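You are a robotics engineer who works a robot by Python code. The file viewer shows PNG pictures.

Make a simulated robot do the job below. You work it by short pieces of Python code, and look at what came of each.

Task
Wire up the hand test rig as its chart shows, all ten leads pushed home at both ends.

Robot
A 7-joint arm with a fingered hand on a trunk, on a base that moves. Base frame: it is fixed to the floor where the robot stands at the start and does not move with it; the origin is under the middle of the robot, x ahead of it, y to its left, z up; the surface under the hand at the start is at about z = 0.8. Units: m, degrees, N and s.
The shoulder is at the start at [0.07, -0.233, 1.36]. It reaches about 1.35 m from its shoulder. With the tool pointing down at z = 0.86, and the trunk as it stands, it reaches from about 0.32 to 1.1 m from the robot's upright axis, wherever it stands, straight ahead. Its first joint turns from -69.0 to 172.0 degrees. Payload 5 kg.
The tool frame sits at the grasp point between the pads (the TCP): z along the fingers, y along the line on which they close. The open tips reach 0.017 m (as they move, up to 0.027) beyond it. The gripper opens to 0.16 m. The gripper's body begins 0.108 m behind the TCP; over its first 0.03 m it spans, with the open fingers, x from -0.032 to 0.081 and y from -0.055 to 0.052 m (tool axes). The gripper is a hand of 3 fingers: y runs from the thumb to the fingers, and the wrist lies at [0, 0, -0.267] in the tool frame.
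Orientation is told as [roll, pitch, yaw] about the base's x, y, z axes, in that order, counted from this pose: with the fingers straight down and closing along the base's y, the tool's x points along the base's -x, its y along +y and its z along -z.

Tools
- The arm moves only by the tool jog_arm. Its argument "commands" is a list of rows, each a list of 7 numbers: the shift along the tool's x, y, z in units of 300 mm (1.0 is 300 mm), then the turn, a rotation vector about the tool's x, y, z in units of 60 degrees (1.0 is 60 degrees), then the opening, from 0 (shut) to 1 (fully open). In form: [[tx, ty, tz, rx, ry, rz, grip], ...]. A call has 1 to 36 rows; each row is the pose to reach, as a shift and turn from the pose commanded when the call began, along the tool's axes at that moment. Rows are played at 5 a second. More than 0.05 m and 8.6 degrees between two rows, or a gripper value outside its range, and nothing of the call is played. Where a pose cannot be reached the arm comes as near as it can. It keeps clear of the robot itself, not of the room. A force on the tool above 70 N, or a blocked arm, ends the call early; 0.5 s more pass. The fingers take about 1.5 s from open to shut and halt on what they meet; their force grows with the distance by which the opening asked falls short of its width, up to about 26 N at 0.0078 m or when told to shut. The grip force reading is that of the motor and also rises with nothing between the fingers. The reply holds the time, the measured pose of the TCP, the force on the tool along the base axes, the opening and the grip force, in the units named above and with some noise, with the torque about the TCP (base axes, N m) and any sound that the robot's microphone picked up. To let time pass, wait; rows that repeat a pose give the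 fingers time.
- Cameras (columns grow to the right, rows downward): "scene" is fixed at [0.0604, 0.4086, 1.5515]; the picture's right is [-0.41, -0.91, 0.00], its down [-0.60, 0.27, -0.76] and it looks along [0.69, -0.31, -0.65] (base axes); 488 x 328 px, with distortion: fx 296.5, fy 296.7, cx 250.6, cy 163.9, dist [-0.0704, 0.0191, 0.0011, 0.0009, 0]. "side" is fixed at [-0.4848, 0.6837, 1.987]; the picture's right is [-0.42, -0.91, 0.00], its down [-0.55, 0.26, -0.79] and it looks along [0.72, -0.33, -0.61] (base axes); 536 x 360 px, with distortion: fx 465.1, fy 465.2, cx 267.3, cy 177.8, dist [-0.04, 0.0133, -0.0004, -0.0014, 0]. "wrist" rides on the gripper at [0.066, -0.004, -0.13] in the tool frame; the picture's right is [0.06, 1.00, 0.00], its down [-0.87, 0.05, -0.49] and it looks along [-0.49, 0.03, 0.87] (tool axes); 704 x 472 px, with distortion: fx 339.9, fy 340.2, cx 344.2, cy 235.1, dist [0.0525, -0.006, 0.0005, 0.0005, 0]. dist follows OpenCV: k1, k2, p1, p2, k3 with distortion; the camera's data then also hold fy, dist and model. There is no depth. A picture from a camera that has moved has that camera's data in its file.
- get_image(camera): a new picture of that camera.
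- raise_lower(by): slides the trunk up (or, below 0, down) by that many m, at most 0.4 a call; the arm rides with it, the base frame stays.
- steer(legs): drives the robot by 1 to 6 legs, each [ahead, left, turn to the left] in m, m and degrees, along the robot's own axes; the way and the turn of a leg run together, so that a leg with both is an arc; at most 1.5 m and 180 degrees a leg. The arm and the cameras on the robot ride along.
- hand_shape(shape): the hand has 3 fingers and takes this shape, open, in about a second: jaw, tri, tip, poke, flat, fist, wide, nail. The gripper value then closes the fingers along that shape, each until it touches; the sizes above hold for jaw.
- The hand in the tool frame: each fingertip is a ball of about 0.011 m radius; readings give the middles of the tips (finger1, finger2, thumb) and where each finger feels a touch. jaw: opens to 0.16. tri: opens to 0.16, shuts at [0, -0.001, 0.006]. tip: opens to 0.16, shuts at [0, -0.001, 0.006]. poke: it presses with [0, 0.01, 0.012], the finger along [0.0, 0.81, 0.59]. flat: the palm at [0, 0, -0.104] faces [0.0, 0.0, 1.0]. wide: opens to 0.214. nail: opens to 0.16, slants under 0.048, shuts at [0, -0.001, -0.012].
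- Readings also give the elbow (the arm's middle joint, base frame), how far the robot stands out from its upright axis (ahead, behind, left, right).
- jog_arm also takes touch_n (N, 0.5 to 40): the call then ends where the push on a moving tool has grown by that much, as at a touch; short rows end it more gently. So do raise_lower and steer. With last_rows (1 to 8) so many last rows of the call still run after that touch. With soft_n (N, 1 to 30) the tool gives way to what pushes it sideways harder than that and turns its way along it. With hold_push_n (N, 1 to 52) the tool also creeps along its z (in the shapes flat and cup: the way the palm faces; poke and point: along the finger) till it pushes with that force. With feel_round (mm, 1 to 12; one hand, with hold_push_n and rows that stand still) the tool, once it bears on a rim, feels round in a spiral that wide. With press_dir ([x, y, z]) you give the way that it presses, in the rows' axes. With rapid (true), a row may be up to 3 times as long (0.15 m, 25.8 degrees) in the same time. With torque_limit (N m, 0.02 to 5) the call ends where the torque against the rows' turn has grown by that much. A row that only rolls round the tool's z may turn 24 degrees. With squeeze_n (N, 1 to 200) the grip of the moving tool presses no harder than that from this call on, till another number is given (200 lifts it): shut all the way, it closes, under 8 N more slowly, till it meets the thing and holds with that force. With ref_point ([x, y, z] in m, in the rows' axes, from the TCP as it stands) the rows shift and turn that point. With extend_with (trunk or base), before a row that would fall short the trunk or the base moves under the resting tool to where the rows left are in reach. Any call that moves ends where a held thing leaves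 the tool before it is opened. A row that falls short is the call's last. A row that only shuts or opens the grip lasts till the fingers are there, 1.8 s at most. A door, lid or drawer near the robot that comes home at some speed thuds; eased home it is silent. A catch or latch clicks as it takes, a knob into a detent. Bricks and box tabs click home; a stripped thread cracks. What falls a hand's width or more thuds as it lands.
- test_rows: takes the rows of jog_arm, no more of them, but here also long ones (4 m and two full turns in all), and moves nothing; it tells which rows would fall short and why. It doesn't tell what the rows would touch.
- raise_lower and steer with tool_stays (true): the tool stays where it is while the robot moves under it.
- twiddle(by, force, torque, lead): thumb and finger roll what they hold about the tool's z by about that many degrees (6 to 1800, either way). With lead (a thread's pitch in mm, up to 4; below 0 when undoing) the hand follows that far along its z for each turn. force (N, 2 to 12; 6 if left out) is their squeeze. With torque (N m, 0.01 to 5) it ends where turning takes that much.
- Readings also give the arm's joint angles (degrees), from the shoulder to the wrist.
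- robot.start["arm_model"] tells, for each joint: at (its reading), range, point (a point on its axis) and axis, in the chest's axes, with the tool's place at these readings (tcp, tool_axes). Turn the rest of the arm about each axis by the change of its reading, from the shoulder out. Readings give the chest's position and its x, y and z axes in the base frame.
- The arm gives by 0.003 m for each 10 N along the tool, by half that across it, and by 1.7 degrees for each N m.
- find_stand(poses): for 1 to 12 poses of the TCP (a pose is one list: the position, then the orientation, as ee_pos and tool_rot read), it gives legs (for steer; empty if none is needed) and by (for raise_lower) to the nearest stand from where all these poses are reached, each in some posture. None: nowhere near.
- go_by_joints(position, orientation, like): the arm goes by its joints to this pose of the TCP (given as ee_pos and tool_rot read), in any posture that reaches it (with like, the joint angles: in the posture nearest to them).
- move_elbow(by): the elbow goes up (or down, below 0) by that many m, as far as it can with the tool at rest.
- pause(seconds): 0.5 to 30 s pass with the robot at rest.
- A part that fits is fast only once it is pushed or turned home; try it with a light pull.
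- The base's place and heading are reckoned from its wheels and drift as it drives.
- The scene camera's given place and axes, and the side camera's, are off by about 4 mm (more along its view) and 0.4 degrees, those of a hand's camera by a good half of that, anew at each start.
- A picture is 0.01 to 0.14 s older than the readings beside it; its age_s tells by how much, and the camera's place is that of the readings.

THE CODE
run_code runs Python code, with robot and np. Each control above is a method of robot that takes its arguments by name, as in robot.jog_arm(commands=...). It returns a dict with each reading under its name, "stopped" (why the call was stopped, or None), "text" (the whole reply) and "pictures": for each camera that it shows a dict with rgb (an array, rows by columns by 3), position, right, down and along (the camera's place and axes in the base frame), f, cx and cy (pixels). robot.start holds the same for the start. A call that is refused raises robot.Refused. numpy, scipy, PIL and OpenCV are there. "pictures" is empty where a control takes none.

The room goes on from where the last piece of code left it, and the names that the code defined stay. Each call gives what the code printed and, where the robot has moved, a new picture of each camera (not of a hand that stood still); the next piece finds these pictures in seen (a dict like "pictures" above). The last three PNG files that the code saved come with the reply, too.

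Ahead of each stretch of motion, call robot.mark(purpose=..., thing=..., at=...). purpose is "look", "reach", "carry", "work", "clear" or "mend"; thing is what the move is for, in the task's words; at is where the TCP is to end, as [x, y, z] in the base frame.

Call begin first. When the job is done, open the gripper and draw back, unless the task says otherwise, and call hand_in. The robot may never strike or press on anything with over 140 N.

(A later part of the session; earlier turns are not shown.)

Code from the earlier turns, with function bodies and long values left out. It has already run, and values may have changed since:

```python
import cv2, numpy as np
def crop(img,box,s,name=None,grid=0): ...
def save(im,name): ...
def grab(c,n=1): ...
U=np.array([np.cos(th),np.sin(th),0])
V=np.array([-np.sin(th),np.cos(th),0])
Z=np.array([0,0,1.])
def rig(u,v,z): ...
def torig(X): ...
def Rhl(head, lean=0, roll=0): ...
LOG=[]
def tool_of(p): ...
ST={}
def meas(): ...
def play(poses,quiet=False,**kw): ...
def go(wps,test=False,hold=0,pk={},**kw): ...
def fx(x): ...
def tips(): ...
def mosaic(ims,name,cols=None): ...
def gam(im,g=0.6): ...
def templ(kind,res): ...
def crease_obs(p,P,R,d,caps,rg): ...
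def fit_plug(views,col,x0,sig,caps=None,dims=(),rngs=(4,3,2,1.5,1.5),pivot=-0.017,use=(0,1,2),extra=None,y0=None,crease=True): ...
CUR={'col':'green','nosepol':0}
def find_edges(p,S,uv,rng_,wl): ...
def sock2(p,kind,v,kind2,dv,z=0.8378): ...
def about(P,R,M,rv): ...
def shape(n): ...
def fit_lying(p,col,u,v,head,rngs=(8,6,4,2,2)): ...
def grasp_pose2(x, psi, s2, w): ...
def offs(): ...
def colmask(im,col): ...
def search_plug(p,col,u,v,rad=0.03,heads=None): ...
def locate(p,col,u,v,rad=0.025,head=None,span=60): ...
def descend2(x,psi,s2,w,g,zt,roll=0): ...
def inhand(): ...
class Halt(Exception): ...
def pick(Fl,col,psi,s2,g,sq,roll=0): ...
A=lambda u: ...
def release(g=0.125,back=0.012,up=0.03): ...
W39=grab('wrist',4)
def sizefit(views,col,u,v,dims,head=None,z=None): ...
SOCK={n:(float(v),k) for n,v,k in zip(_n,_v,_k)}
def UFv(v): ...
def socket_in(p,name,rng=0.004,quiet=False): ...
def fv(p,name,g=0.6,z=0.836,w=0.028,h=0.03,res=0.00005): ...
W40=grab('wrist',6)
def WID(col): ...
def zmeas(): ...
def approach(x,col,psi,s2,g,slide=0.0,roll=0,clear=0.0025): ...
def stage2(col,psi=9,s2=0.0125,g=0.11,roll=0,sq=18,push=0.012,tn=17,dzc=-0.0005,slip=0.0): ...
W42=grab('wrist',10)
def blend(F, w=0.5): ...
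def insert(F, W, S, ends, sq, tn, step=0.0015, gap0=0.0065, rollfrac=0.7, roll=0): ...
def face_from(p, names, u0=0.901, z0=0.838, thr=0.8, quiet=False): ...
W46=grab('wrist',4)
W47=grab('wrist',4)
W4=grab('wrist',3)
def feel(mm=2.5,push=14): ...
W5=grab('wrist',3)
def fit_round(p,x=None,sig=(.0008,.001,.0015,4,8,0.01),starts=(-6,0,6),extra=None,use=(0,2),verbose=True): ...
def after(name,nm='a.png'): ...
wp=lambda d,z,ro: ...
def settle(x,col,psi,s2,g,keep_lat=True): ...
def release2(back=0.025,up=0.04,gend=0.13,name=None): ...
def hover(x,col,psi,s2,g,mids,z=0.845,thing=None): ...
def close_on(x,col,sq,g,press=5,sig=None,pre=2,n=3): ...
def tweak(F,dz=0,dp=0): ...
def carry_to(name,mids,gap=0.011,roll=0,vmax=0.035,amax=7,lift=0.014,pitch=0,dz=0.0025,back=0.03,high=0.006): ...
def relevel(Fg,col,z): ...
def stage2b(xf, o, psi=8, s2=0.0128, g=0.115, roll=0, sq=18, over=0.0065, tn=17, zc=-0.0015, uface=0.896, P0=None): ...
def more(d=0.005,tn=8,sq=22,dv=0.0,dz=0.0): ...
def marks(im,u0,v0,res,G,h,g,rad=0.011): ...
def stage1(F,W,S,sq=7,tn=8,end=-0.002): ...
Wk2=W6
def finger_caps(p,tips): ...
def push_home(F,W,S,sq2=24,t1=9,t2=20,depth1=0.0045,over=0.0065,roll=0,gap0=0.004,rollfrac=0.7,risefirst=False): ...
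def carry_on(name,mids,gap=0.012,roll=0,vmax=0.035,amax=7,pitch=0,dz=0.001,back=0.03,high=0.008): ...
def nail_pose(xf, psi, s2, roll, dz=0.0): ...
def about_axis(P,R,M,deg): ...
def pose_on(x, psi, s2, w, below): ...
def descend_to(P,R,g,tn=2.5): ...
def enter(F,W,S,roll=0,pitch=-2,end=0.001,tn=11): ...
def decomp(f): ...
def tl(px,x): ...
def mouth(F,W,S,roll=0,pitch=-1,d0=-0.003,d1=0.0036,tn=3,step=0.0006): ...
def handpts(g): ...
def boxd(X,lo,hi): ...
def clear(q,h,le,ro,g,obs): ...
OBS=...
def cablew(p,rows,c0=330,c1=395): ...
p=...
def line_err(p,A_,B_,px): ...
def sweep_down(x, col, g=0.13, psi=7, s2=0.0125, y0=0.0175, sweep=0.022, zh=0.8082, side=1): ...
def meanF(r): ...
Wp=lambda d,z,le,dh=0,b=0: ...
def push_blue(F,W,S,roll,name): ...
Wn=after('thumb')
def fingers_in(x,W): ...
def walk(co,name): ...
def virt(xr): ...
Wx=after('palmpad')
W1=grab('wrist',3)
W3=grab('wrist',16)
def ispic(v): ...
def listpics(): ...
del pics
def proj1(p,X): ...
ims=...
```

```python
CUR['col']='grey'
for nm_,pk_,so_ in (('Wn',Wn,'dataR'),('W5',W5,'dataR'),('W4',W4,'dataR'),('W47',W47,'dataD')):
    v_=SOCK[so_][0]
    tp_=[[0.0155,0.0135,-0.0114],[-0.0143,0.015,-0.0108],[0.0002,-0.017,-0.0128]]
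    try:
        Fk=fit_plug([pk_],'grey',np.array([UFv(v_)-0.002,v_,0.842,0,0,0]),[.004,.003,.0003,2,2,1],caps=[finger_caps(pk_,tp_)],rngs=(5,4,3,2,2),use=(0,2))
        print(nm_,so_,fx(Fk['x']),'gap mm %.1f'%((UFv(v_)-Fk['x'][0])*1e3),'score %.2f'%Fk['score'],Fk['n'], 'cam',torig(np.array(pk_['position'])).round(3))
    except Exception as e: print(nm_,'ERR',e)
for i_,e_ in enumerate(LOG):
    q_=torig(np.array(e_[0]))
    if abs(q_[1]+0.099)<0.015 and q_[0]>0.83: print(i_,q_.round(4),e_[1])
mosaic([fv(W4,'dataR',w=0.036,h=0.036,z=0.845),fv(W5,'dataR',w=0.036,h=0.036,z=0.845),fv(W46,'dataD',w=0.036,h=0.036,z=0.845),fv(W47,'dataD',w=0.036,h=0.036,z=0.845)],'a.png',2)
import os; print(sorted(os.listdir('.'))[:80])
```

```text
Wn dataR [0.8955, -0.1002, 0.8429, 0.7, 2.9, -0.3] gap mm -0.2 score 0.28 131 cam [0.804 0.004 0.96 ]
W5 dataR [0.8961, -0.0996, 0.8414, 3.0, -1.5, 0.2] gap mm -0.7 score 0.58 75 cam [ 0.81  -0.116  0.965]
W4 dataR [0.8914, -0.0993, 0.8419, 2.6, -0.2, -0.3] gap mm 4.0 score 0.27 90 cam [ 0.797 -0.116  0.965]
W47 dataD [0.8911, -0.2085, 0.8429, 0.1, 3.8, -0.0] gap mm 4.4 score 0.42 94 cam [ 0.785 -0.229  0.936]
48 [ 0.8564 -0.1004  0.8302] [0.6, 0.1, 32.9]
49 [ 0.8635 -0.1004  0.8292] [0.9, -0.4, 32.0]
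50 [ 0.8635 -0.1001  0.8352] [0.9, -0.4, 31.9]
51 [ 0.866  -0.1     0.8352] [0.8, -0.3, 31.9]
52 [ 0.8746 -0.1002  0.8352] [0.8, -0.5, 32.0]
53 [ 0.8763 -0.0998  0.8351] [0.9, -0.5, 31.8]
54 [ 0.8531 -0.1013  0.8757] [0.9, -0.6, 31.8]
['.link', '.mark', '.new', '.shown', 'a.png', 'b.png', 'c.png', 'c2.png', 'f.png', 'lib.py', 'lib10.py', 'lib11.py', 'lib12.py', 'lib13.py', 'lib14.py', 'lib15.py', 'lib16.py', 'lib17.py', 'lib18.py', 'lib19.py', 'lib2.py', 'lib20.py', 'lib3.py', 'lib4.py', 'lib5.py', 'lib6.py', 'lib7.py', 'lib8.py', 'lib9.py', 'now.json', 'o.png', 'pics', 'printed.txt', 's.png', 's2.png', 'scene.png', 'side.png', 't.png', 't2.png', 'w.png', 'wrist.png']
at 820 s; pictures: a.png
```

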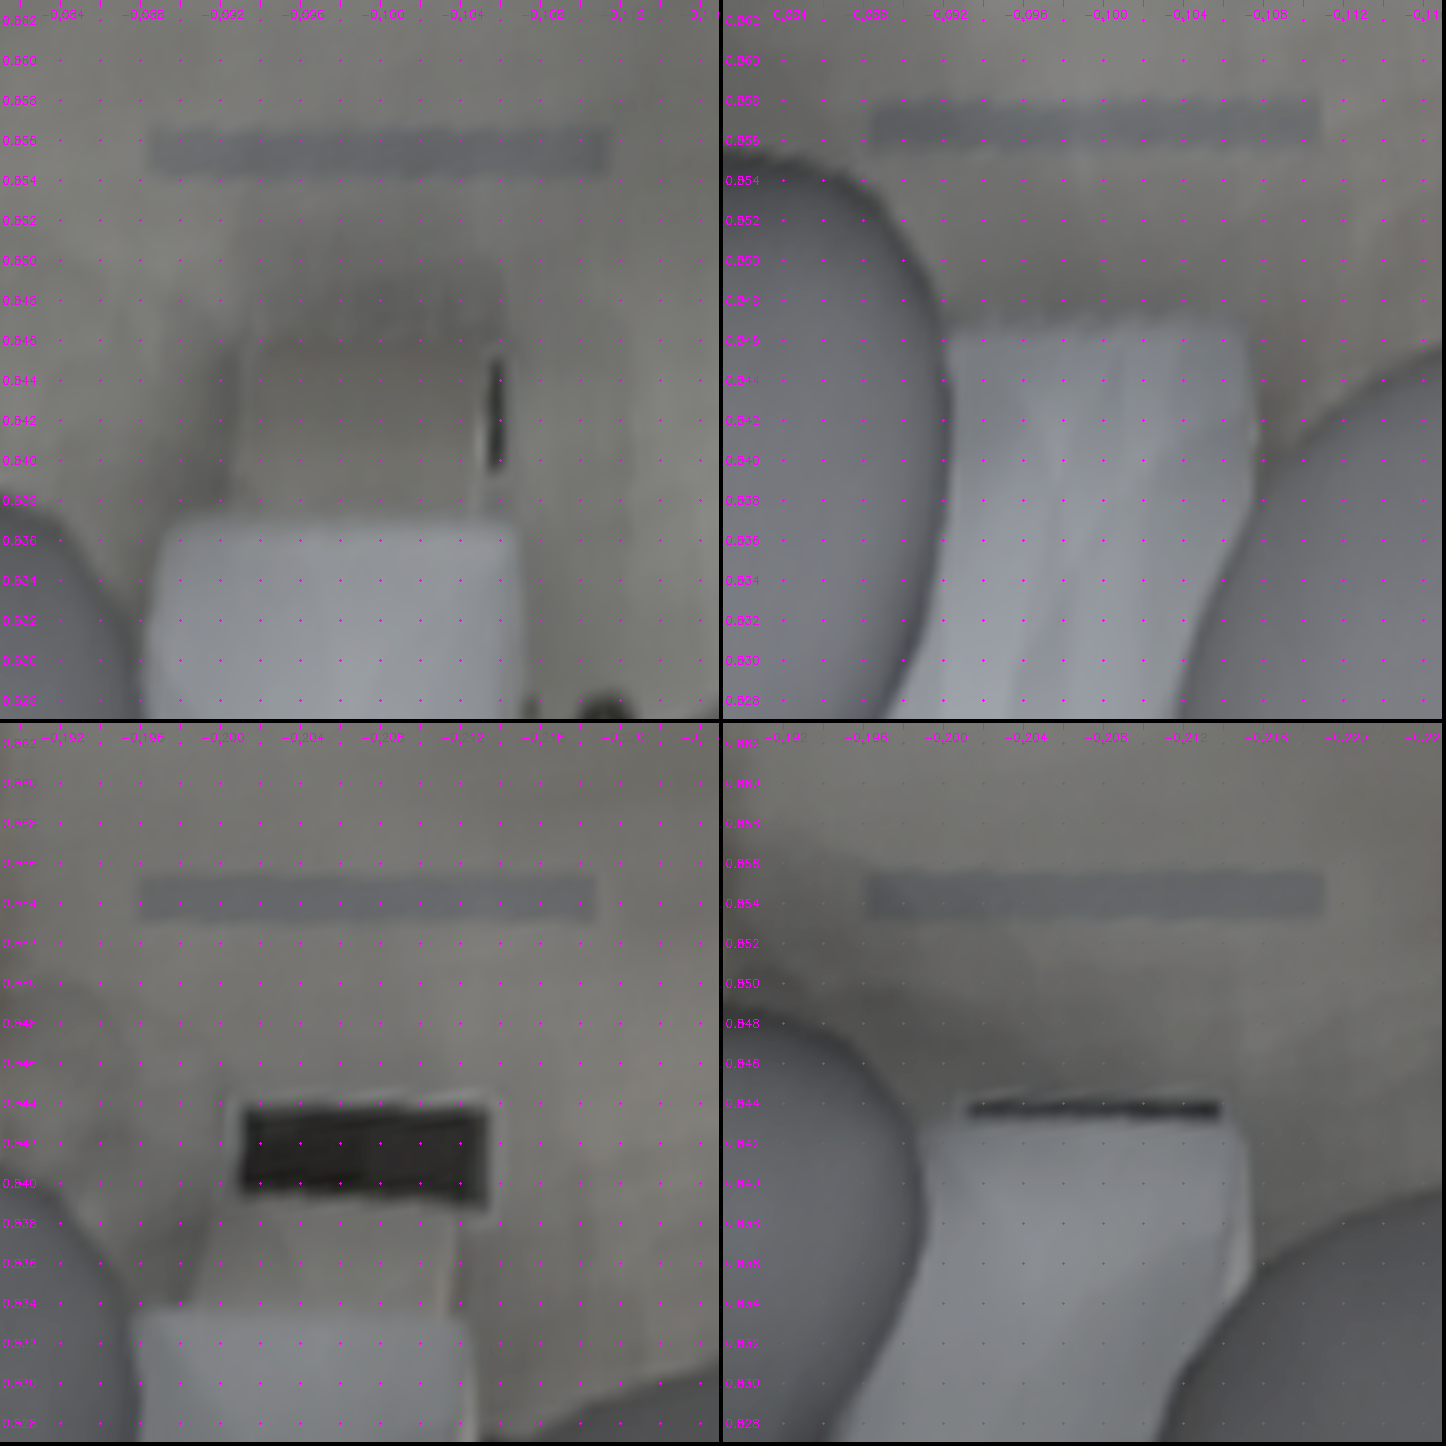

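```python
import re,glob
src={f_:open(f_).read() for f_ in sorted(glob.glob('lib*.py'))}
for name_ in ('clear','caps_tool','more'):
    for f_,t_ in src.items():
        m_=re.search(r'^def %s\(.*?(?=^\S)'%name_,t_+'\n#',flags=re.S|re.M)
        if m_: print('#',f_); print(m_.group(0))
print(OBS)
ims=[fv(W39,'S4in',w=0.03,h=0.03,z=0.845),fv(W39,'S3out',w=0.03,h=0.03,z=0.845),fv(p,'S1in',w=0.03,h=0.03,z=0.845),fv(W3,'S1in',w=0.03,h=0.03,z=0.845),fv(W3,'S2in',w=0.03,h=0.03,z=0.845),fv(Wx,'index',w=0.03,h=0.03,z=0.845)]
mosaic([im_[::2,::2] if isinstance(im_,np.ndarray) else im_ for im_ in ims],'a.png',3)
```

```text
{'face': ([0.8955, -1, 0.8], [1, 0.22, 0.876]), 'ledge': ([0.888, -1, 0.7], [1, 0.22, 0.812]), 'grey': ([0.868, -0.1075, 0.837], [0.9, -0.0905, 0.847]), 'table': ([0, -1, 0], [1, 1, 0.8008])}
at 820 s; pictures: a.png
```

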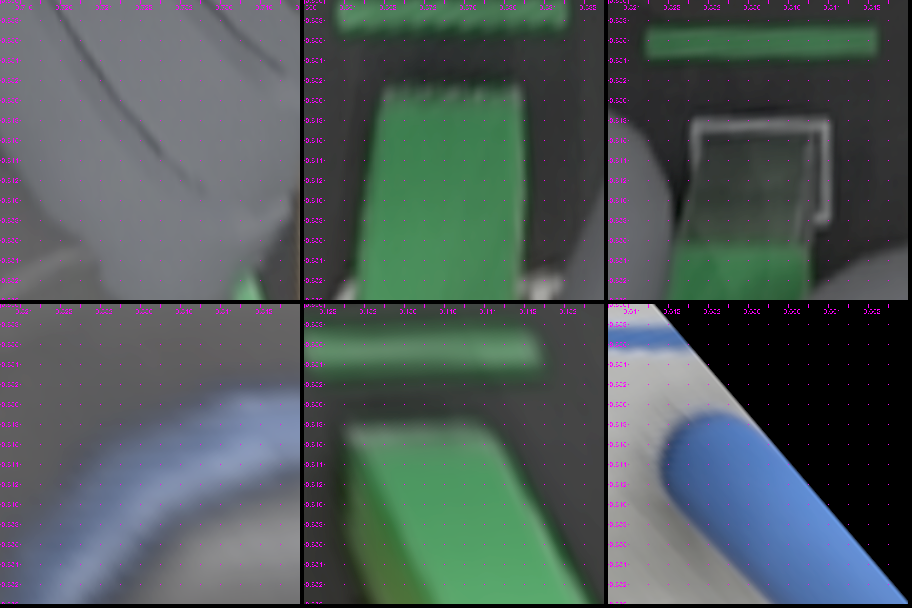

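```python
OB={'face':([0.8955,-1,0.8],[1,0.22,0.876]),'power':([0.866,-0.255,0.836],[0.9,-0.243,0.848]),'powerR':([0.84,-0.252,0.836],[0.866,-0.246,0.845]),
    'supply':([0.866,-0.159,0.836],[0.9,-0.147,0.848]),'supplyR':([0.84,-0.156,0.836],[0.866,-0.150,0.845]),'grey':([0.864,-0.2151,0.8372],[0.893,-0.1989,0.8468])}
xs=np.array([0.893,-0.207,0.842,0,0,0])
Gq,hq=grasp_pose2(xs,9,0.0135,WID('grey')); print(Gq,hq)
for z_ in (0.835,0.838):
    for ro_ in (0,-4,-8):
        for g_ in (0.135,0.04):
            print(z_,ro_,g_,clear([Gq[0],Gq[1],z_],hq,0,ro_,g_,OB))
print('reference: palm insertion', clear([0.8717,0.027,0.8339],2.9,3,-14.3,0.0,{'thumbplug':([0.866,-0.0206,0.8364],[0.9,-0.0094,0.8476])}))
print('reference: palmpad', clear([0.8698,0.0806,0.8366],3.6,0.9,-1.9,0.0,{'palm':([0.866,0.0214,0.8364],[0.9,0.0326,0.8476]),'ip':([0.866,0.1294,0.8364],[0.9,0.1406,0.8476])}))
```

```text
[ 0.86722462 -0.20808311] 9.0
0.835 0 0.135 {'face': (np.float64(6.0), 'F2d'), 'power': (np.float64(-3.6), 'Td'), 'powerR': (np.float64(0.9), 'Tk'), 'supply': (np.float64(0.1), 'F2k'), 'supplyR': (np.float64(5.1), 'F2k'), 'grey': (np.float64(3.5), 'Td')}
0.835 0 0.04 {'face': (np.float64(4.8), 'F2d'), 'power': (np.float64(-1.6), 'Tk'), 'powerR': (np.float64(0.7), 'Tk'), 'supply': (np.float64(3.5), 'F2k'), 'supplyR': (np.float64(10.2), 'F2k'), 'grey': (np.float64(-3.4), 'Td')}
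0.835 -4 0.135 {'face': (np.float64(6.1), 'F2d'), 'power': (np.float64(-1.8), 'Td'), 'powerR': (np.float64(3.2), 'Td'), 'supply': (np.float64(-3.1), 'F2k'), 'supplyR': (np.float64(1.5), 'F2k'), 'grey': (np.float64(2.8), 'Td')}
0.835 -4 0.04 {'face': (np.float64(4.9), 'F2d'), 'power': (np.float64(0.3), 'Tk'), 'powerR': (np.float64(3.3), 'Tk'), 'supply': (np.float64(0.8), 'F2k'), 'supplyR': (np.float64(7.5), 'F2k'), 'grey': (np.float64(-3.3), 'Td')}
0.835 -8 0.135 {'face': (np.float64(6.2), 'F2d'), 'power': (np.float64(-0.1), 'Td'), 'powerR': (np.float64(5.1), 'Td'), 'supply': (np.float64(-5.3), 'F2k'), 'supplyR': (np.float64(-0.5), 'F2k'), 'grey': (np.float64(2.3), 'Td')}
0.835 -8 0.04 {'face': (np.float64(5.0), 'F2d'), 'power': (np.float64(2.8), 'Tk'), 'powerR': (np.float64(5.9), 'Tk'), 'supply': (np.float64(-0.6), 'F2k'), 'supplyR': (np.float64(5.1), 'F2k'), 'grey': (np.float64(-3.1), 'Td')}
0.838 0 0.135 {'face': (np.float64(6.0), 'F2d'), 'power': (np.float64(-2.1), 'Td'), 'powerR': (np.float64(3.6), 'Td'), 'supply': (np.float64(2.4), 'F2k'), 'supplyR': (np.float64(7.4), 'F2k'), 'grey': (np.float64(4.1), 'Td')}
0.838 0 0.04 {'face': (np.float64(4.8), 'F2d'), 'power': (np.float64(0.6), 'Td'), 'powerR': (np.float64(3.7), 'Tk'), 'supply': (np.float64(5.7), 'F2k'), 'supplyR': (np.float64(12.1), 'F2k'), 'grey': (np.float64(-1.5), 'Td')}
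0.838 -4 0.135 {'face': (np.float64(6.1), 'F2d'), 'power': (np.float64(0.4), 'Td'), 'powerR': (np.float64(5.1), 'Td'), 'supply': (np.float64(-0.7), 'F2k'), 'supplyR': (np.float64(4.2), 'F2k'), 'grey': (np.float64(3.5), 'Td')}
0.838 -4 0.04 {'face': (np.float64(4.9), 'F2d'), 'power': (np.float64(3.1), 'Td'), 'powerR': (np.float64(6.3), 'Tk'), 'supply': (np.float64(2.7), 'F2k'), 'supplyR': (np.float64(9.4), 'F2k'), 'grey': (np.float64(-1.9), 'Td')}
0.838 -8 0.135 {'face': (np.float64(6.2), 'F2d'), 'power': (np.float64(2.6), 'Td'), 'powerR': (np.float64(7.2), 'Td'), 'supply': (np.float64(-3.5), 'F2k'), 'supplyR': (np.float64(0.7), 'F2k'), 'grey': (np.float64(3.0), 'Td')}
0.838 -8 0.04 {'face': (np.float64(5.0), 'F2d'), 'power': (np.float64(5.6), 'Td'), 'powerR': (np.float64(8.9), 'Tk'), 'supply': (np.float64(0.6), 'F2k'), 'supplyR': (np.float64(6.7), 'F2k'), 'grey': (np.float64(-2.2), 'Td')}
reference: palm insertion {'thumbplug': (np.float64(7.3), 'Tk')}
reference: palmpad {'palm': (np.float64(8.8), 'Tk'), 'ip': (np.float64(7.5), 'F2k')}
at 820 s; pictures: none, as the robot has not moved
```

```python
def pose_pair(uc,vc,zc,h_,ro_,g_):
    y_=0.011+0.08*g_
    f2=np.array([-0.015,y_,-0.011]); th_=np.array([0,-y_-0.001,-0.0128]); Rr=Rhl(h_,0,ro_)
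    m_=Rr@((f2+th_)/2); q_=torig(rig(uc,vc,zc)-m_)
    return q_,[ (torig(rig(*q_)+Rr@a)-np.array([0.8644,-0.207,0.842])).round(4)*1e3 for a in (f2,th_,f2+np.array([0.03,0,0]))]
for h_ in (22,27,31):
  for ro_ in (-4,-8,-12):
    q_,T_=pose_pair(0.8548,-0.207,0.847,h_,ro_,0.0)
    c_=clear(q_,h_,0,ro_,0.01,OB); q2=q_-np.array([0.006,0,0]); c2=clear(q2,h_,0,ro_,0.10,OB)
    print(h_,ro_,q_.round(4),[a.tolist() for a in T_],'\n    shut',{k:float(v[0]) for k,v in c_.items()},'\n    open',{k:float(v[0]) for k,v in c2.items()})
```

```text
22 -4 [ 0.848  -0.2101  0.8351] [[-6.8999999999999995, 13.4, 3.3], [-12.3, -13.4, 6.7], [-34.7, 2.1, 3.3]] 
    shut {'face': 16.5, 'power': 2.9, 'powerR': 3.2, 'supply': 10.4, 'supplyR': 6.2, 'grey': -0.6} 
    open {'face': 20.4, 'power': 0.7, 'powerR': 2.9, 'supply': 15.9, 'supplyR': 1.6, 'grey': 8.5}
22 -8 [ 0.8483 -0.2109  0.8351] [[-6.8999999999999995, 13.299999999999999, 2.5], [-12.3, -13.299999999999999, 7.5], [-34.7, 2.0, 2.5]] 
    shut {'face': 19.7, 'power': 5.3, 'powerR': 5.6, 'supply': 10.4, 'supplyR': 4.7, 'grey': -0.7} 
    open {'face': 23.4, 'power': 3.6, 'powerR': 4.5, 'supply': 15.9, 'supplyR': -0.2, 'grey': 8.7}
22 -12 [ 0.8486 -0.2117  0.8353] [[-6.8, 13.100000000000001, 1.7], [-12.4, -13.100000000000001, 8.3], [-34.6, 1.8, 1.7]] 
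    shut {'face': 20.5, 'power': 7.5, 'powerR': 7.9, 'supply': 10.4, 'supplyR': 3.3, 'grey': -0.8} 
    open {'face': 23.9, 'power': 6.4, 'powerR': 6.4, 'supply': 15.9, 'supplyR': -1.8, 'grey': 9.0}
27 -4 [ 0.8483 -0.2107  0.8351] [[-8.1, 13.6, 3.3], [-11.1, -13.6, 6.7], [-34.8, -0.0, 3.3]] 
    shut {'face': 13.0, 'power': 1.5, 'powerR': 3.2, 'supply': 13.8, 'supplyR': 6.2, 'grey': 0.0} 
    open {'face': 16.3, 'power': 1.5, 'powerR': 3.2, 'supply': 19.1, 'supplyR': 1.6, 'grey': 7.3}
27 -8 [ 0.8486 -0.2114  0.8351] [[-8.0, 13.4, 2.5], [-11.2, -13.4, 7.5], [-34.8, -0.2, 2.5]] 
    shut {'face': 16.8, 'power': 3.8, 'powerR': 5.6, 'supply': 13.8, 'supplyR': 4.8, 'grey': -0.1} 
    open {'face': 19.6, 'power': 4.0, 'powerR': 4.9, 'supply': 19.1, 'supplyR': 0.0, 'grey': 7.6}
27 -12 [ 0.849  -0.2122  0.8353] [[-7.9, 13.299999999999999, 1.7], [-11.299999999999999, -13.299999999999999, 8.3], [-34.7, -0.4, 1.7]] 
    shut {'face': 17.4, 'power': 6.3, 'powerR': 7.9, 'supply': 13.8, 'supplyR': 3.5, 'grey': -0.2} 
    open {'face': 20.2, 'power': 6.7, 'powerR': 6.6, 'supply': 19.1, 'supplyR': -1.4, 'grey': 7.8}
31 -4 [ 0.8485 -0.2111  0.8351] [[-9.0, 13.6, 3.3], [-10.200000000000001, -13.6, 6.7], [-34.8, -1.8, 3.3]] 
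    shut {'face': 10.8, 'power': 1.2, 'powerR': 3.2, 'supply': 16.3, 'supplyR': 6.5, 'grey': 0.2} 
    open {'face': 13.5, 'power': 1.4, 'powerR': 3.4, 'supply': 21.5, 'supplyR': 1.7, 'grey': 6.4}
31 -8 [ 0.849  -0.2119  0.8351] [[-9.0, 13.5, 2.5], [-10.200000000000001, -13.5, 7.5], [-34.7, -1.9, 2.5]] 
    shut {'face': 14.4, 'power': 3.7, 'powerR': 5.6, 'supply': 16.3, 'supplyR': 5.1, 'grey': 0.2} 
    open {'face': 16.8, 'power': 3.4, 'powerR': 5.4, 'supply': 21.5, 'supplyR': 0.8, 'grey': 6.6}
31 -12 [ 0.8494 -0.2126  0.8353] [[-8.9, 13.299999999999999, 1.7], [-10.3, -13.299999999999999, 8.3], [-34.6, -2.1, 1.7]] 
    shut {'face': 15.0, 'power': 6.0, 'powerR': 7.9, 'supply': 16.3, 'supplyR': 3.9, 'grey': 0.1} 
    open {'face': 17.4, 'power': 6.0, 'powerR': 6.9, 'supply': 21.5, 'supplyR': 1.0, 'grey': 6.8}
at 820 s; pictures: none, as the robot has not moved
```

```python
q_,T_=pose_pair(0.8548,-0.207,0.846,27,-7,0.0); print(q_,T_)
robot.mark(purpose='reach',thing='grey lead plug at the hand driver (DATA)',at=[float(a) for a in rig(q_[0]-0.006,q_[1],q_[2])])
r=go([[0.81,-0.235,0.91,20,0,-5,0.3],[q_[0]-0.008,q_[1],0.866,27,0,-7,0.10]],pk=dict(vmax=0.028,amax=7,ease=(1,3)))
W=grab('wrist',6); Wb=W
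CUR['col']='grey'
Fk=fit_plug([W],'grey',np.array([0.893,-0.207,0.842,0,0,0]),[.004,.003,.0003,2,2,1],caps=[finger_caps(W,tips())],rngs=(6,4,3,2,2),use=(0,2))
print(fx(Fk['x']),Fk['score'],Fk['n'],offs())
mosaic([gam(crop(W['rgb'],(270,180,420,330),5),0.7),fv(W,'dataD',w=0.036,h=0.036,z=0.845)],'a.png',2)
```

```text
[ 0.84855055 -0.21125492  0.83412777] [array([-8. , 13.5,  1.7]), array([-11.2, -13.5,   6.3]), array([-34.8,  -0.1,   1.7])]
cam [ 0.84   -0.2121  0.864 ] ee [ 0.8402 -0.2113  0.8642] cmd [ 0.8406 -0.2113  0.866 ] hlr [27.0, -0.2, -7.0] | 
   t=822.7 F(rig)=[ 0.8 -0.5 -0.1] gap=0.0372 grip=0.1 
[0.8943, -0.2074, 0.8424, -0.6, 1.4, -0.2] 0.6995802447423312 119 [0.00087334 0.00100964 0.00185108]
at 823 s; pictures: scene, wrist, side, a.png
```

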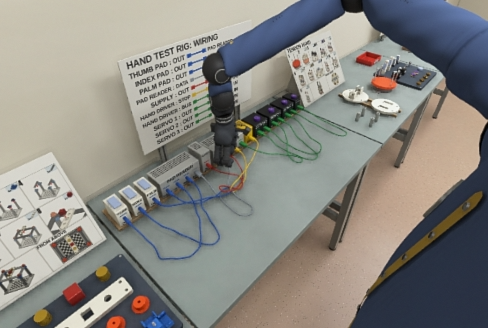

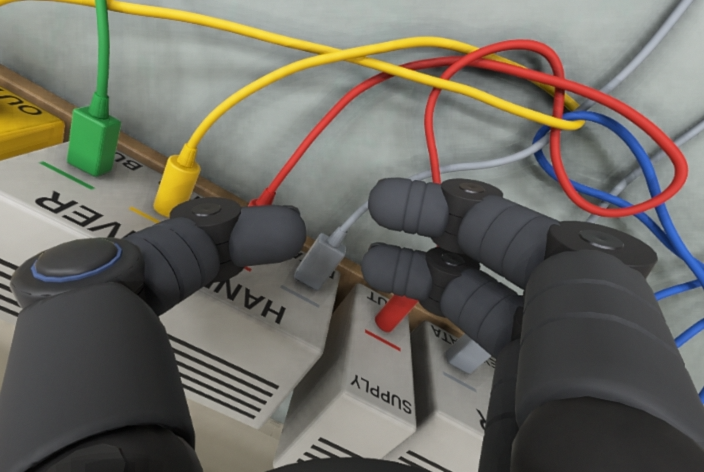

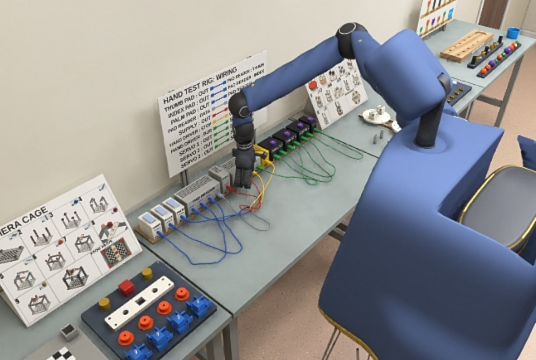

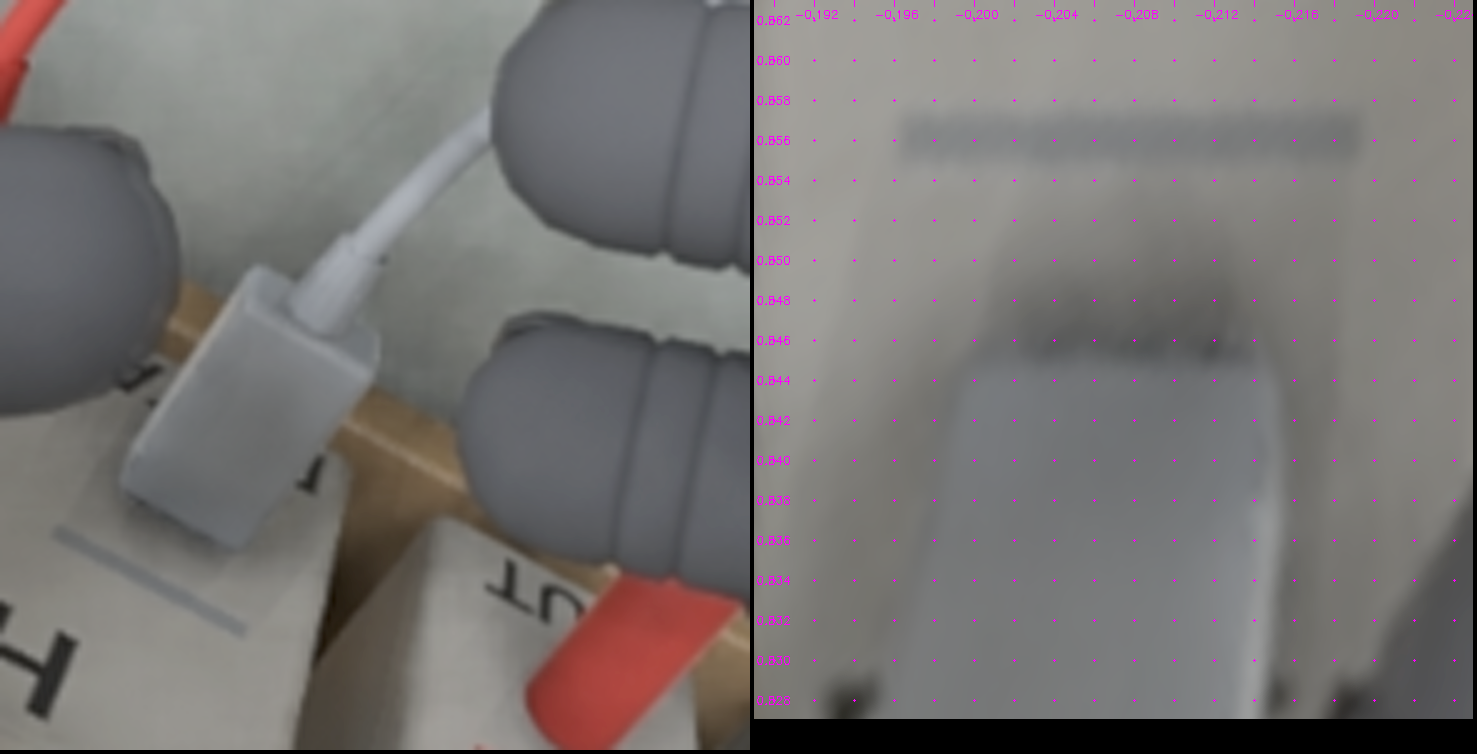

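```python
oq=(torig(ST['P'])-torig(meas()[0])); print(oq)
qa=q_+np.array([-0.006,0,0])+oq
r=go([[qa[0],qa[1],qa[2]+0.012,27,0,-7,0.10],[qa[0],qa[1],qa[2],27,0,-7,0.10]],pk=dict(vmax=0.005,ease=(0,1)),touch_n=4)
if not r['stopped']:
    Pq=ST['P'].copy(); Rq=ST['R']
    robot.mark(purpose='work',thing='push the grey plug fully home (hand driver, DATA)',at=[float(a) for a in Pq+0.009*U])
    r=play([(Pq,Rq,0.0),(Pq+0.001*U,Rq,0.0)],squeeze_n=24)
    W=grab('wrist',3); im1=gam(crop(W['rgb'],(270,180,420,330),4),0.7); print(torig(meas()[0]),q_)
    save(im1,'a.png')
```

```text
[0.0004117  0.00104296 0.00212301]
cam [ 0.8423 -0.2097  0.8337] ee [ 0.8434 -0.21    0.8349] cmd [ 0.843  -0.2102  0.8363] hlr [27.0, -0.2, -6.8] | 
   t=824.7 F(rig)=[ 0.5 -1.  -0.6] gap=0.0153 grip=0.2 
cam [ 0.8434 -0.21    0.8346] ee [ 0.8435 -0.2099  0.8324] cmd [ 0.844  -0.2102  0.8363] hlr [27.1, -0.1, -6.8] | 
   t=826.2 F(rig)=[-1.2  0.2 -0.1] gap=0.0 grip=24.7 
[ 0.84343323 -0.20997891  0.83461016] [ 0.84855055 -0.21125492  0.83412777]
at 826 s; pictures: scene, wrist, side, a.png
```

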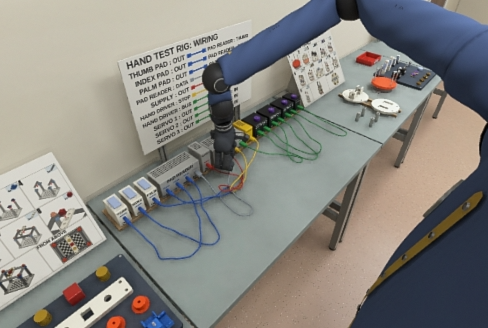

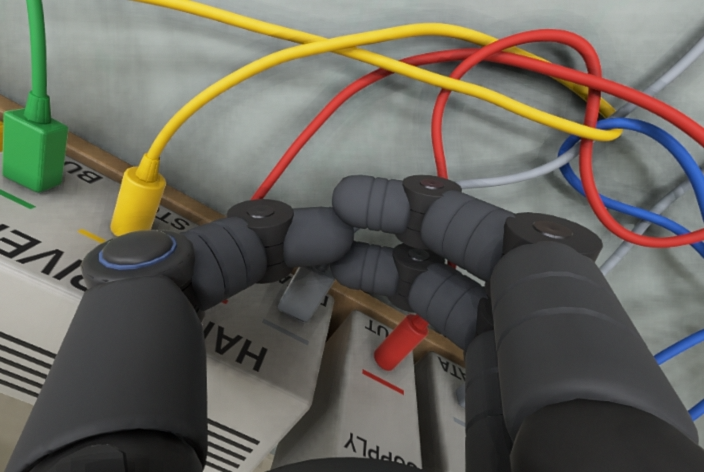

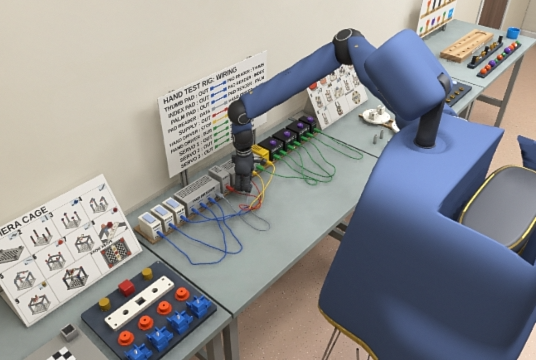

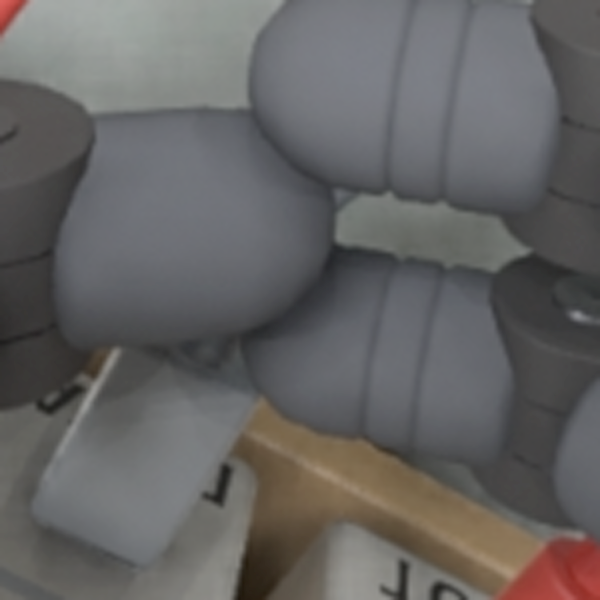

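```python
Pm,Rm=meas()[0],meas()[1]
print([((torig(Pm+Rm@np.array(t_))-np.array([0.8644,-0.207,0.842]))*1e3).round(1).tolist() for t_ in tips()])
Pq=ST['P'].copy(); Rq=ST['R']
r=play([(Pq+u_*U-0.0012*min(1,u_/0.003)*V-0.001*min(1,u_/0.003)*Z,Rq,0.0) for u_ in np.arange(0.001,0.0161,0.001)],touch_n=15)
W=grab('wrist',6)
Pm,Rm=meas()[0],meas()[1]
print([((torig(Pm+Rm@np.array(t_))-np.array([0.8644,-0.207,0.842]))*1e3).round(1).tolist() for t_ in tips()])
mosaic([gam(crop(W['rgb'],(270,180,420,330),5),0.7),fv(W,'dataD',w=0.036,h=0.036,z=0.845)],'a.png',2)
```

```text
[[-37.2, -6.1, 3.1], [-10.5, 8.7, 3.5], [-18.7, -8.5, 5.2]]
cam [ 0.8461 -0.2124  0.8317] ee [ 0.8466 -0.2118  0.8325] cmd [ 0.8461 -0.2124  0.8317] hlr [27.2, -0.2, -7.0] | stopped in row 11: the force on the tool changed by as much as was ask
   t=828.9 F(rig)=[-5.5  1.5  0.4] gap=0.0 grip=23.9 > touch: [-, [-0.0175, -0.0021, -0.008], -]
[[-32.7, -9.2, 1.0], [-7.8, 6.3, 0.5], [-15.2, -9.5, 3.3]]
at 829 s; pictures: scene, wrist, side, a.png
```

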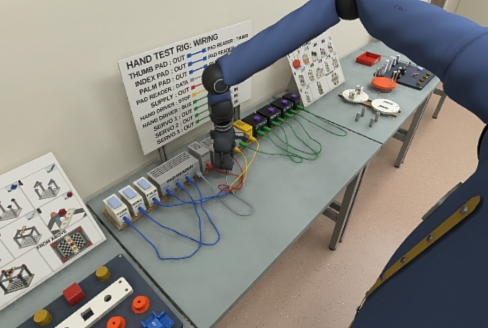

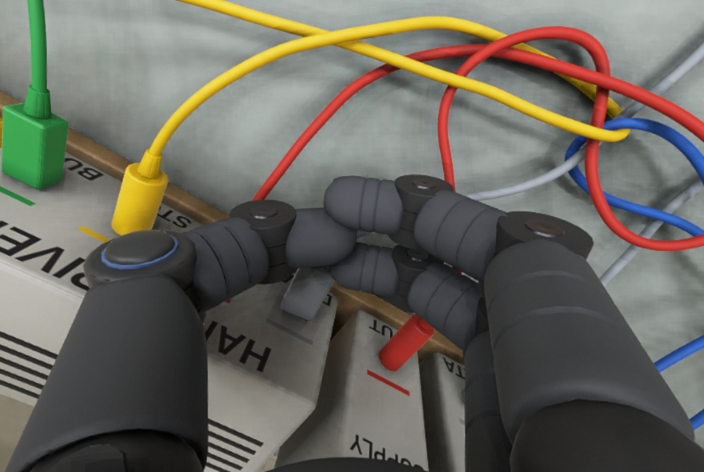

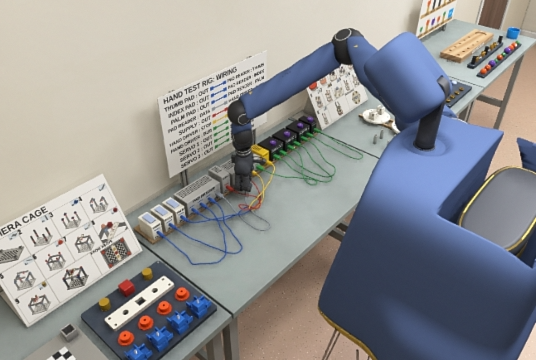

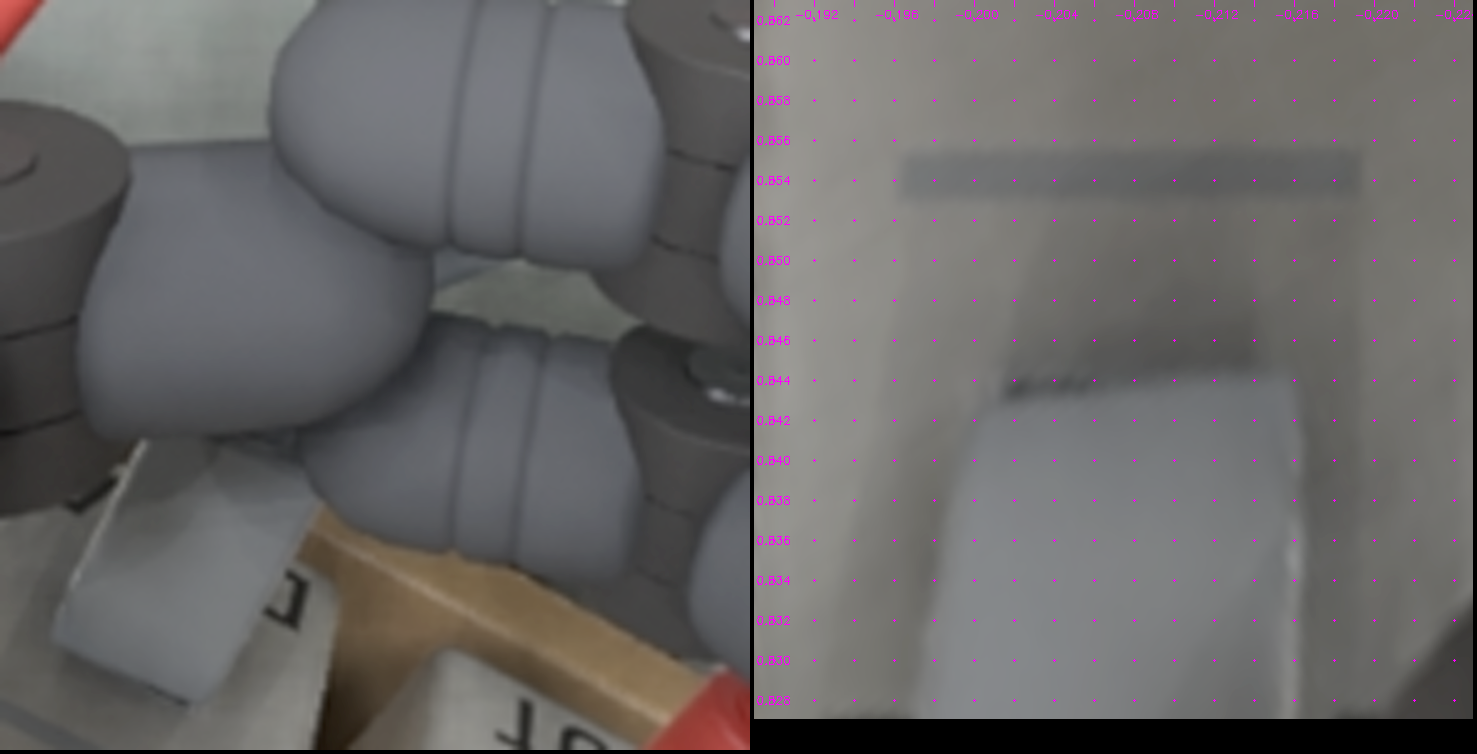

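```python
Pq=ST['P'].copy(); Rq=ST['R']
robot.mark(purpose='work',thing='push the grey plug fully home (hand driver, DATA)',at=[float(a) for a in Pq+0.003*U])
pts=[(0.5,0.8,0),(1.5,1.4,0),(2.8,1.6,0),(3.8,1.6,0)]+[(4.0,1.6+0.9*np.sin(a_),0.9*(np.cos(a_)-0.0)) for a_ in np.linspace(0,2*np.pi,7)]+[(4.0,1.6,0)]*3
r=play([(Pq+1e-3*(a*U+b*V+c_*Z),Rq,0.0) for a,b,c_ in pts],touch_n=24)
print(meanF(r))
W=grab('wrist',6)
Pm,Rm=meas()[0],meas()[1]
print([((torig(Pm+Rm@np.array(t_))-np.array([0.8644,-0.207,0.842]))*1e3).round(1).tolist() for t_ in tips()], torig(np.array(W['position'])))
mosaic([gam(crop(W['rgb'],(270,180,420,330),5),0.7),fv(W,'dataD',w=0.036,h=0.036,z=0.845)],'a.png',2)
```

```text
cam [ 0.8471 -0.2105  0.8332] ee [ 0.8464 -0.2109  0.8325] cmd [ 0.8501 -0.2108  0.8317] hlr [27.1, -0.2, -6.9] | 
   t=832.1 F(rig)=[-14.6   2.5   1.4] gap=0.0 grip=23.7 > mean force: [-12.99, -3.75, 0.51] > touch: [-, [-0.0148, -0.0022, -0.0051], -]
[-13.40486073   1.7641737    0.51      ]
[[-31.8, -7.4, 2.5], [-6.9, 8.2, 2.0], [-14.2, -7.7, 4.8]] [ 0.78340969 -0.23008063  0.9629    ]
at 832 s; pictures: scene, wrist, side, a.png
```

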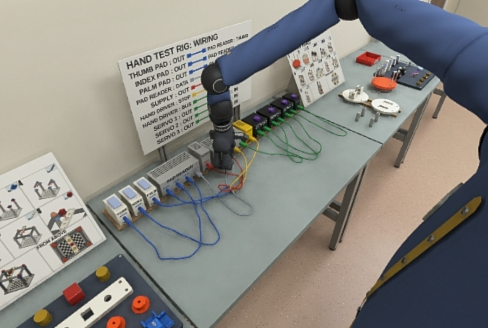

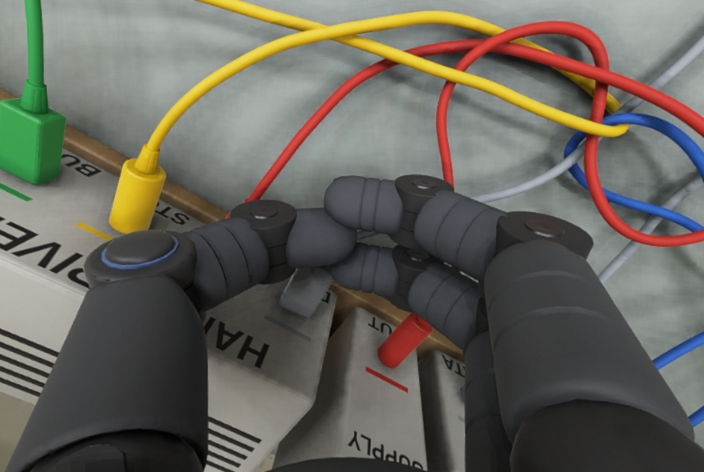

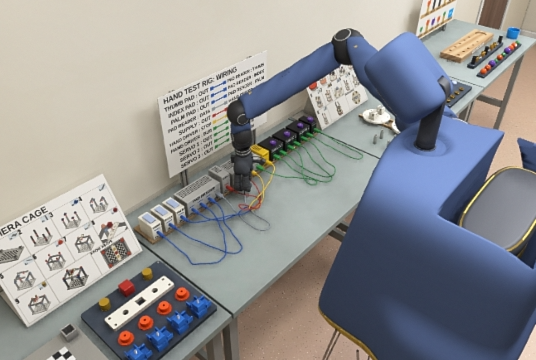

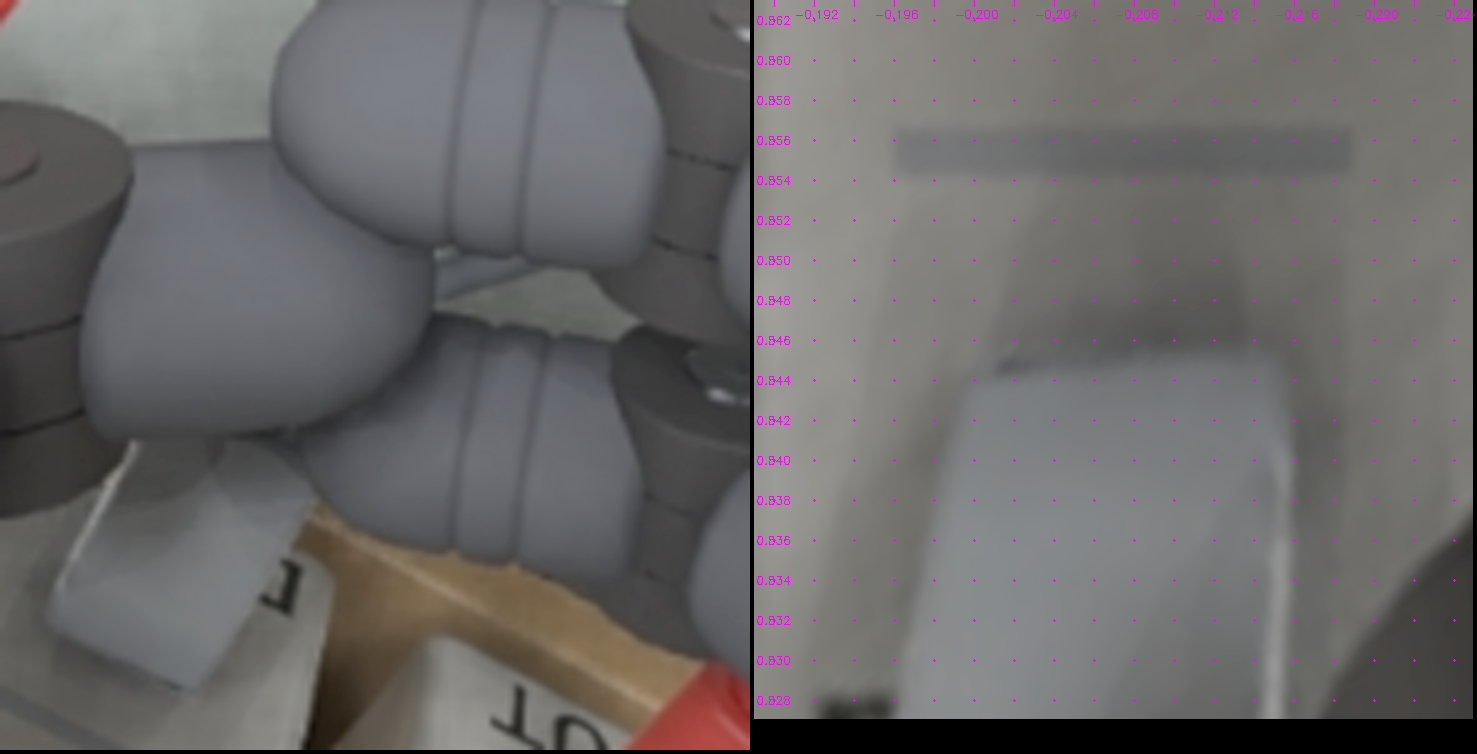

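```python
Pq=ST['P'].copy(); Rq=ST['R']
pts=[(1,0,0),(2,-0.2,0),(3,-0.4,0),(3.3,-0.4,0.7),(3.3,0.3,0),(3.3,-0.4,-0.7)]+[(3.3,-0.4,0)]*3
r=play([(Pq+1e-3*(a*U+b*V+c_*Z),Rq,0.0) for a,b,c_ in pts],touch_n=16)
print(meanF(r))
W=grab('wrist',6)
Pm,Rm=meas()[0],meas()[1]
print([((torig(Pm+Rm@np.array(t_))-np.array([0.8644,-0.207,0.842]))*1e3).round(1).tolist() for t_ in tips()], torig(np.array(W['position'])))
mosaic([gam(crop(W['rgb'],(270,180,420,330),5),0.7),fv(W,'dataD',w=0.036,h=0.036,z=0.845)],'a.png',2)
```

```text
cam [ 0.8481 -0.2109  0.8325] ee [ 0.8491 -0.2102  0.832 ] cmd [ 0.8534 -0.2112  0.8317] hlr [27.2, -0.3, -7.0] | 
   t=834.0 F(rig)=[-22.6   3.    1.5] gap=0.0 grip=24.2 > mean force: [-21.4, -6.57, 1.25] > touch: [-, [-0.0138, -0.0021, -0.0024], [-0.0006, -0.0023, -0.0083]]
[-22.24045556   2.54696616   1.25      ]
[[-30.7, -7.7, 1.9], [-5.8, 7.9, 1.3], [-14.7, -7.8, 4.2]] [ 0.78466947 -0.2301945   0.9624    ]
at 834 s; pictures: scene, wrist, side, a.png
```

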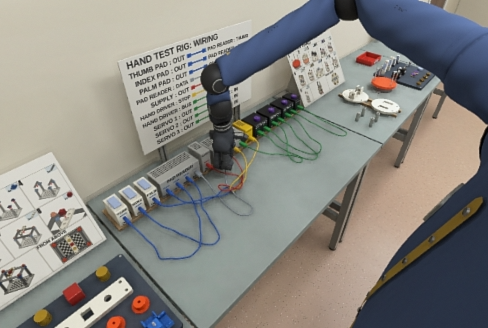

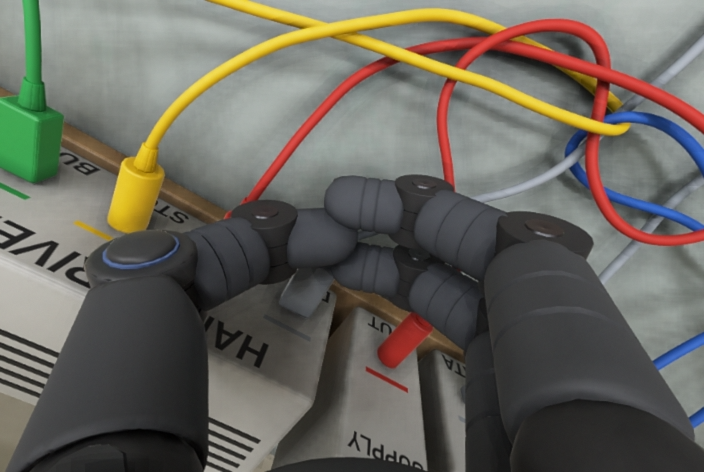

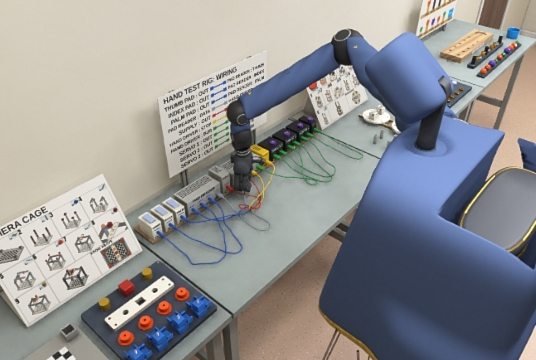

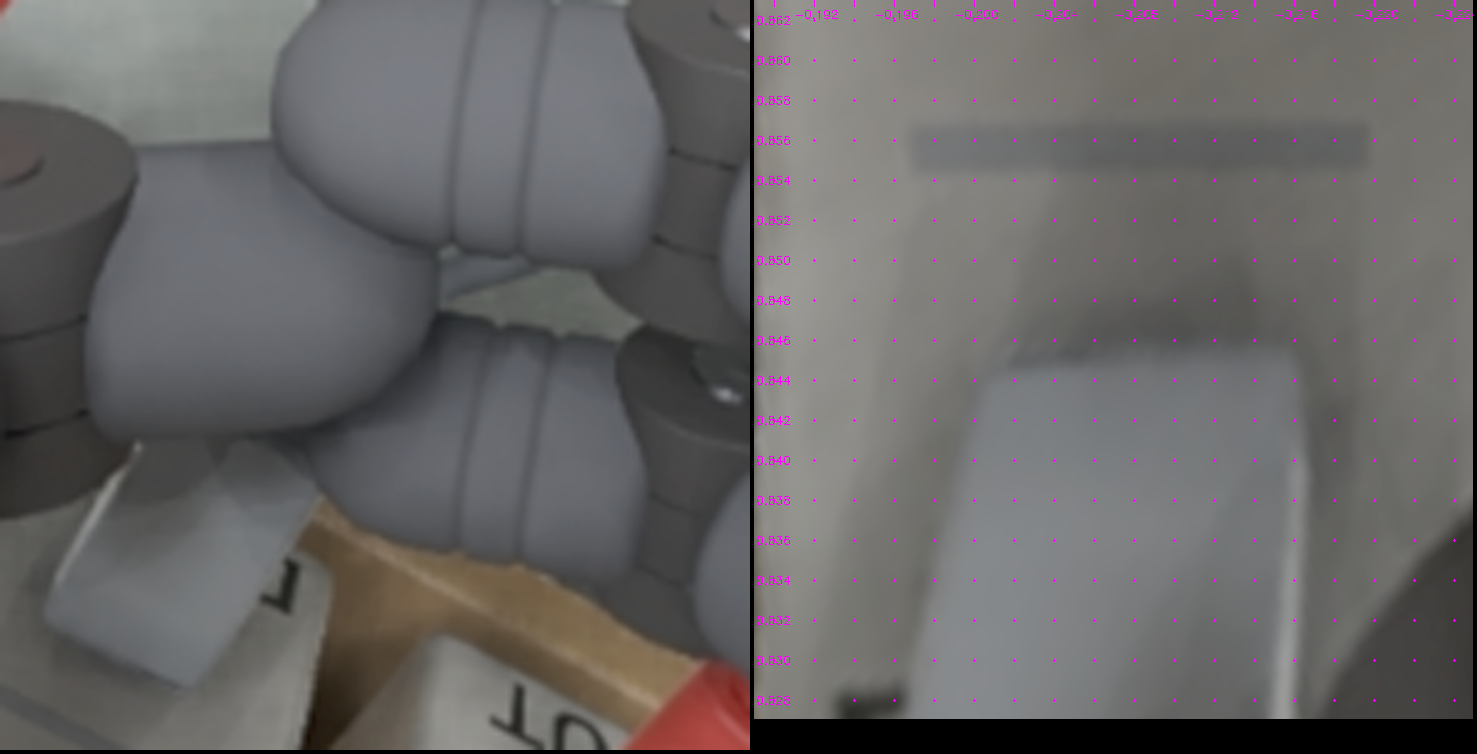

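```python
Pq=ST['P'].copy(); Rq=ST['R']
robot.mark(purpose='clear',thing='grey lead plug at the hand driver',at=[float(a) for a in Pq-0.013*U+0.034*Z])
st=[(0.004,0,0.0),(0.008,0.0005,0.0),(0.010,0.001,0.0),(0.011,0.002,0.06),(0.011,0.003,0.10),(0.011,0.005,0.11),(0.0115,0.012,0.11),(0.012,0.023,0.12),(0.013,0.034,0.13)]
r=play([(Pq-b*U+z_*Z+0.001*min(1,b/0.01)*V,Rq,g_) for b,z_,g_ in st])
W=grab('wrist',6)
mosaic([fv(Wb,'dataD',w=0.036,h=0.036,z=0.845),fv(W,'dataD',w=0.036,h=0.036,z=0.845)],'a.png',2)
```

```text
cam [ 0.8407 -0.2101  0.8676] ee [ 0.8431 -0.2102  0.8665] cmd [ 0.8404 -0.2102  0.8657] hlr [27.0, -0.0, -6.9] | 
   t=836.4 F(rig)=[0.4 0.1 0.3] gap=0.0193 grip=0.0
at 836 s; pictures: scene, wrist, side, a.png
```

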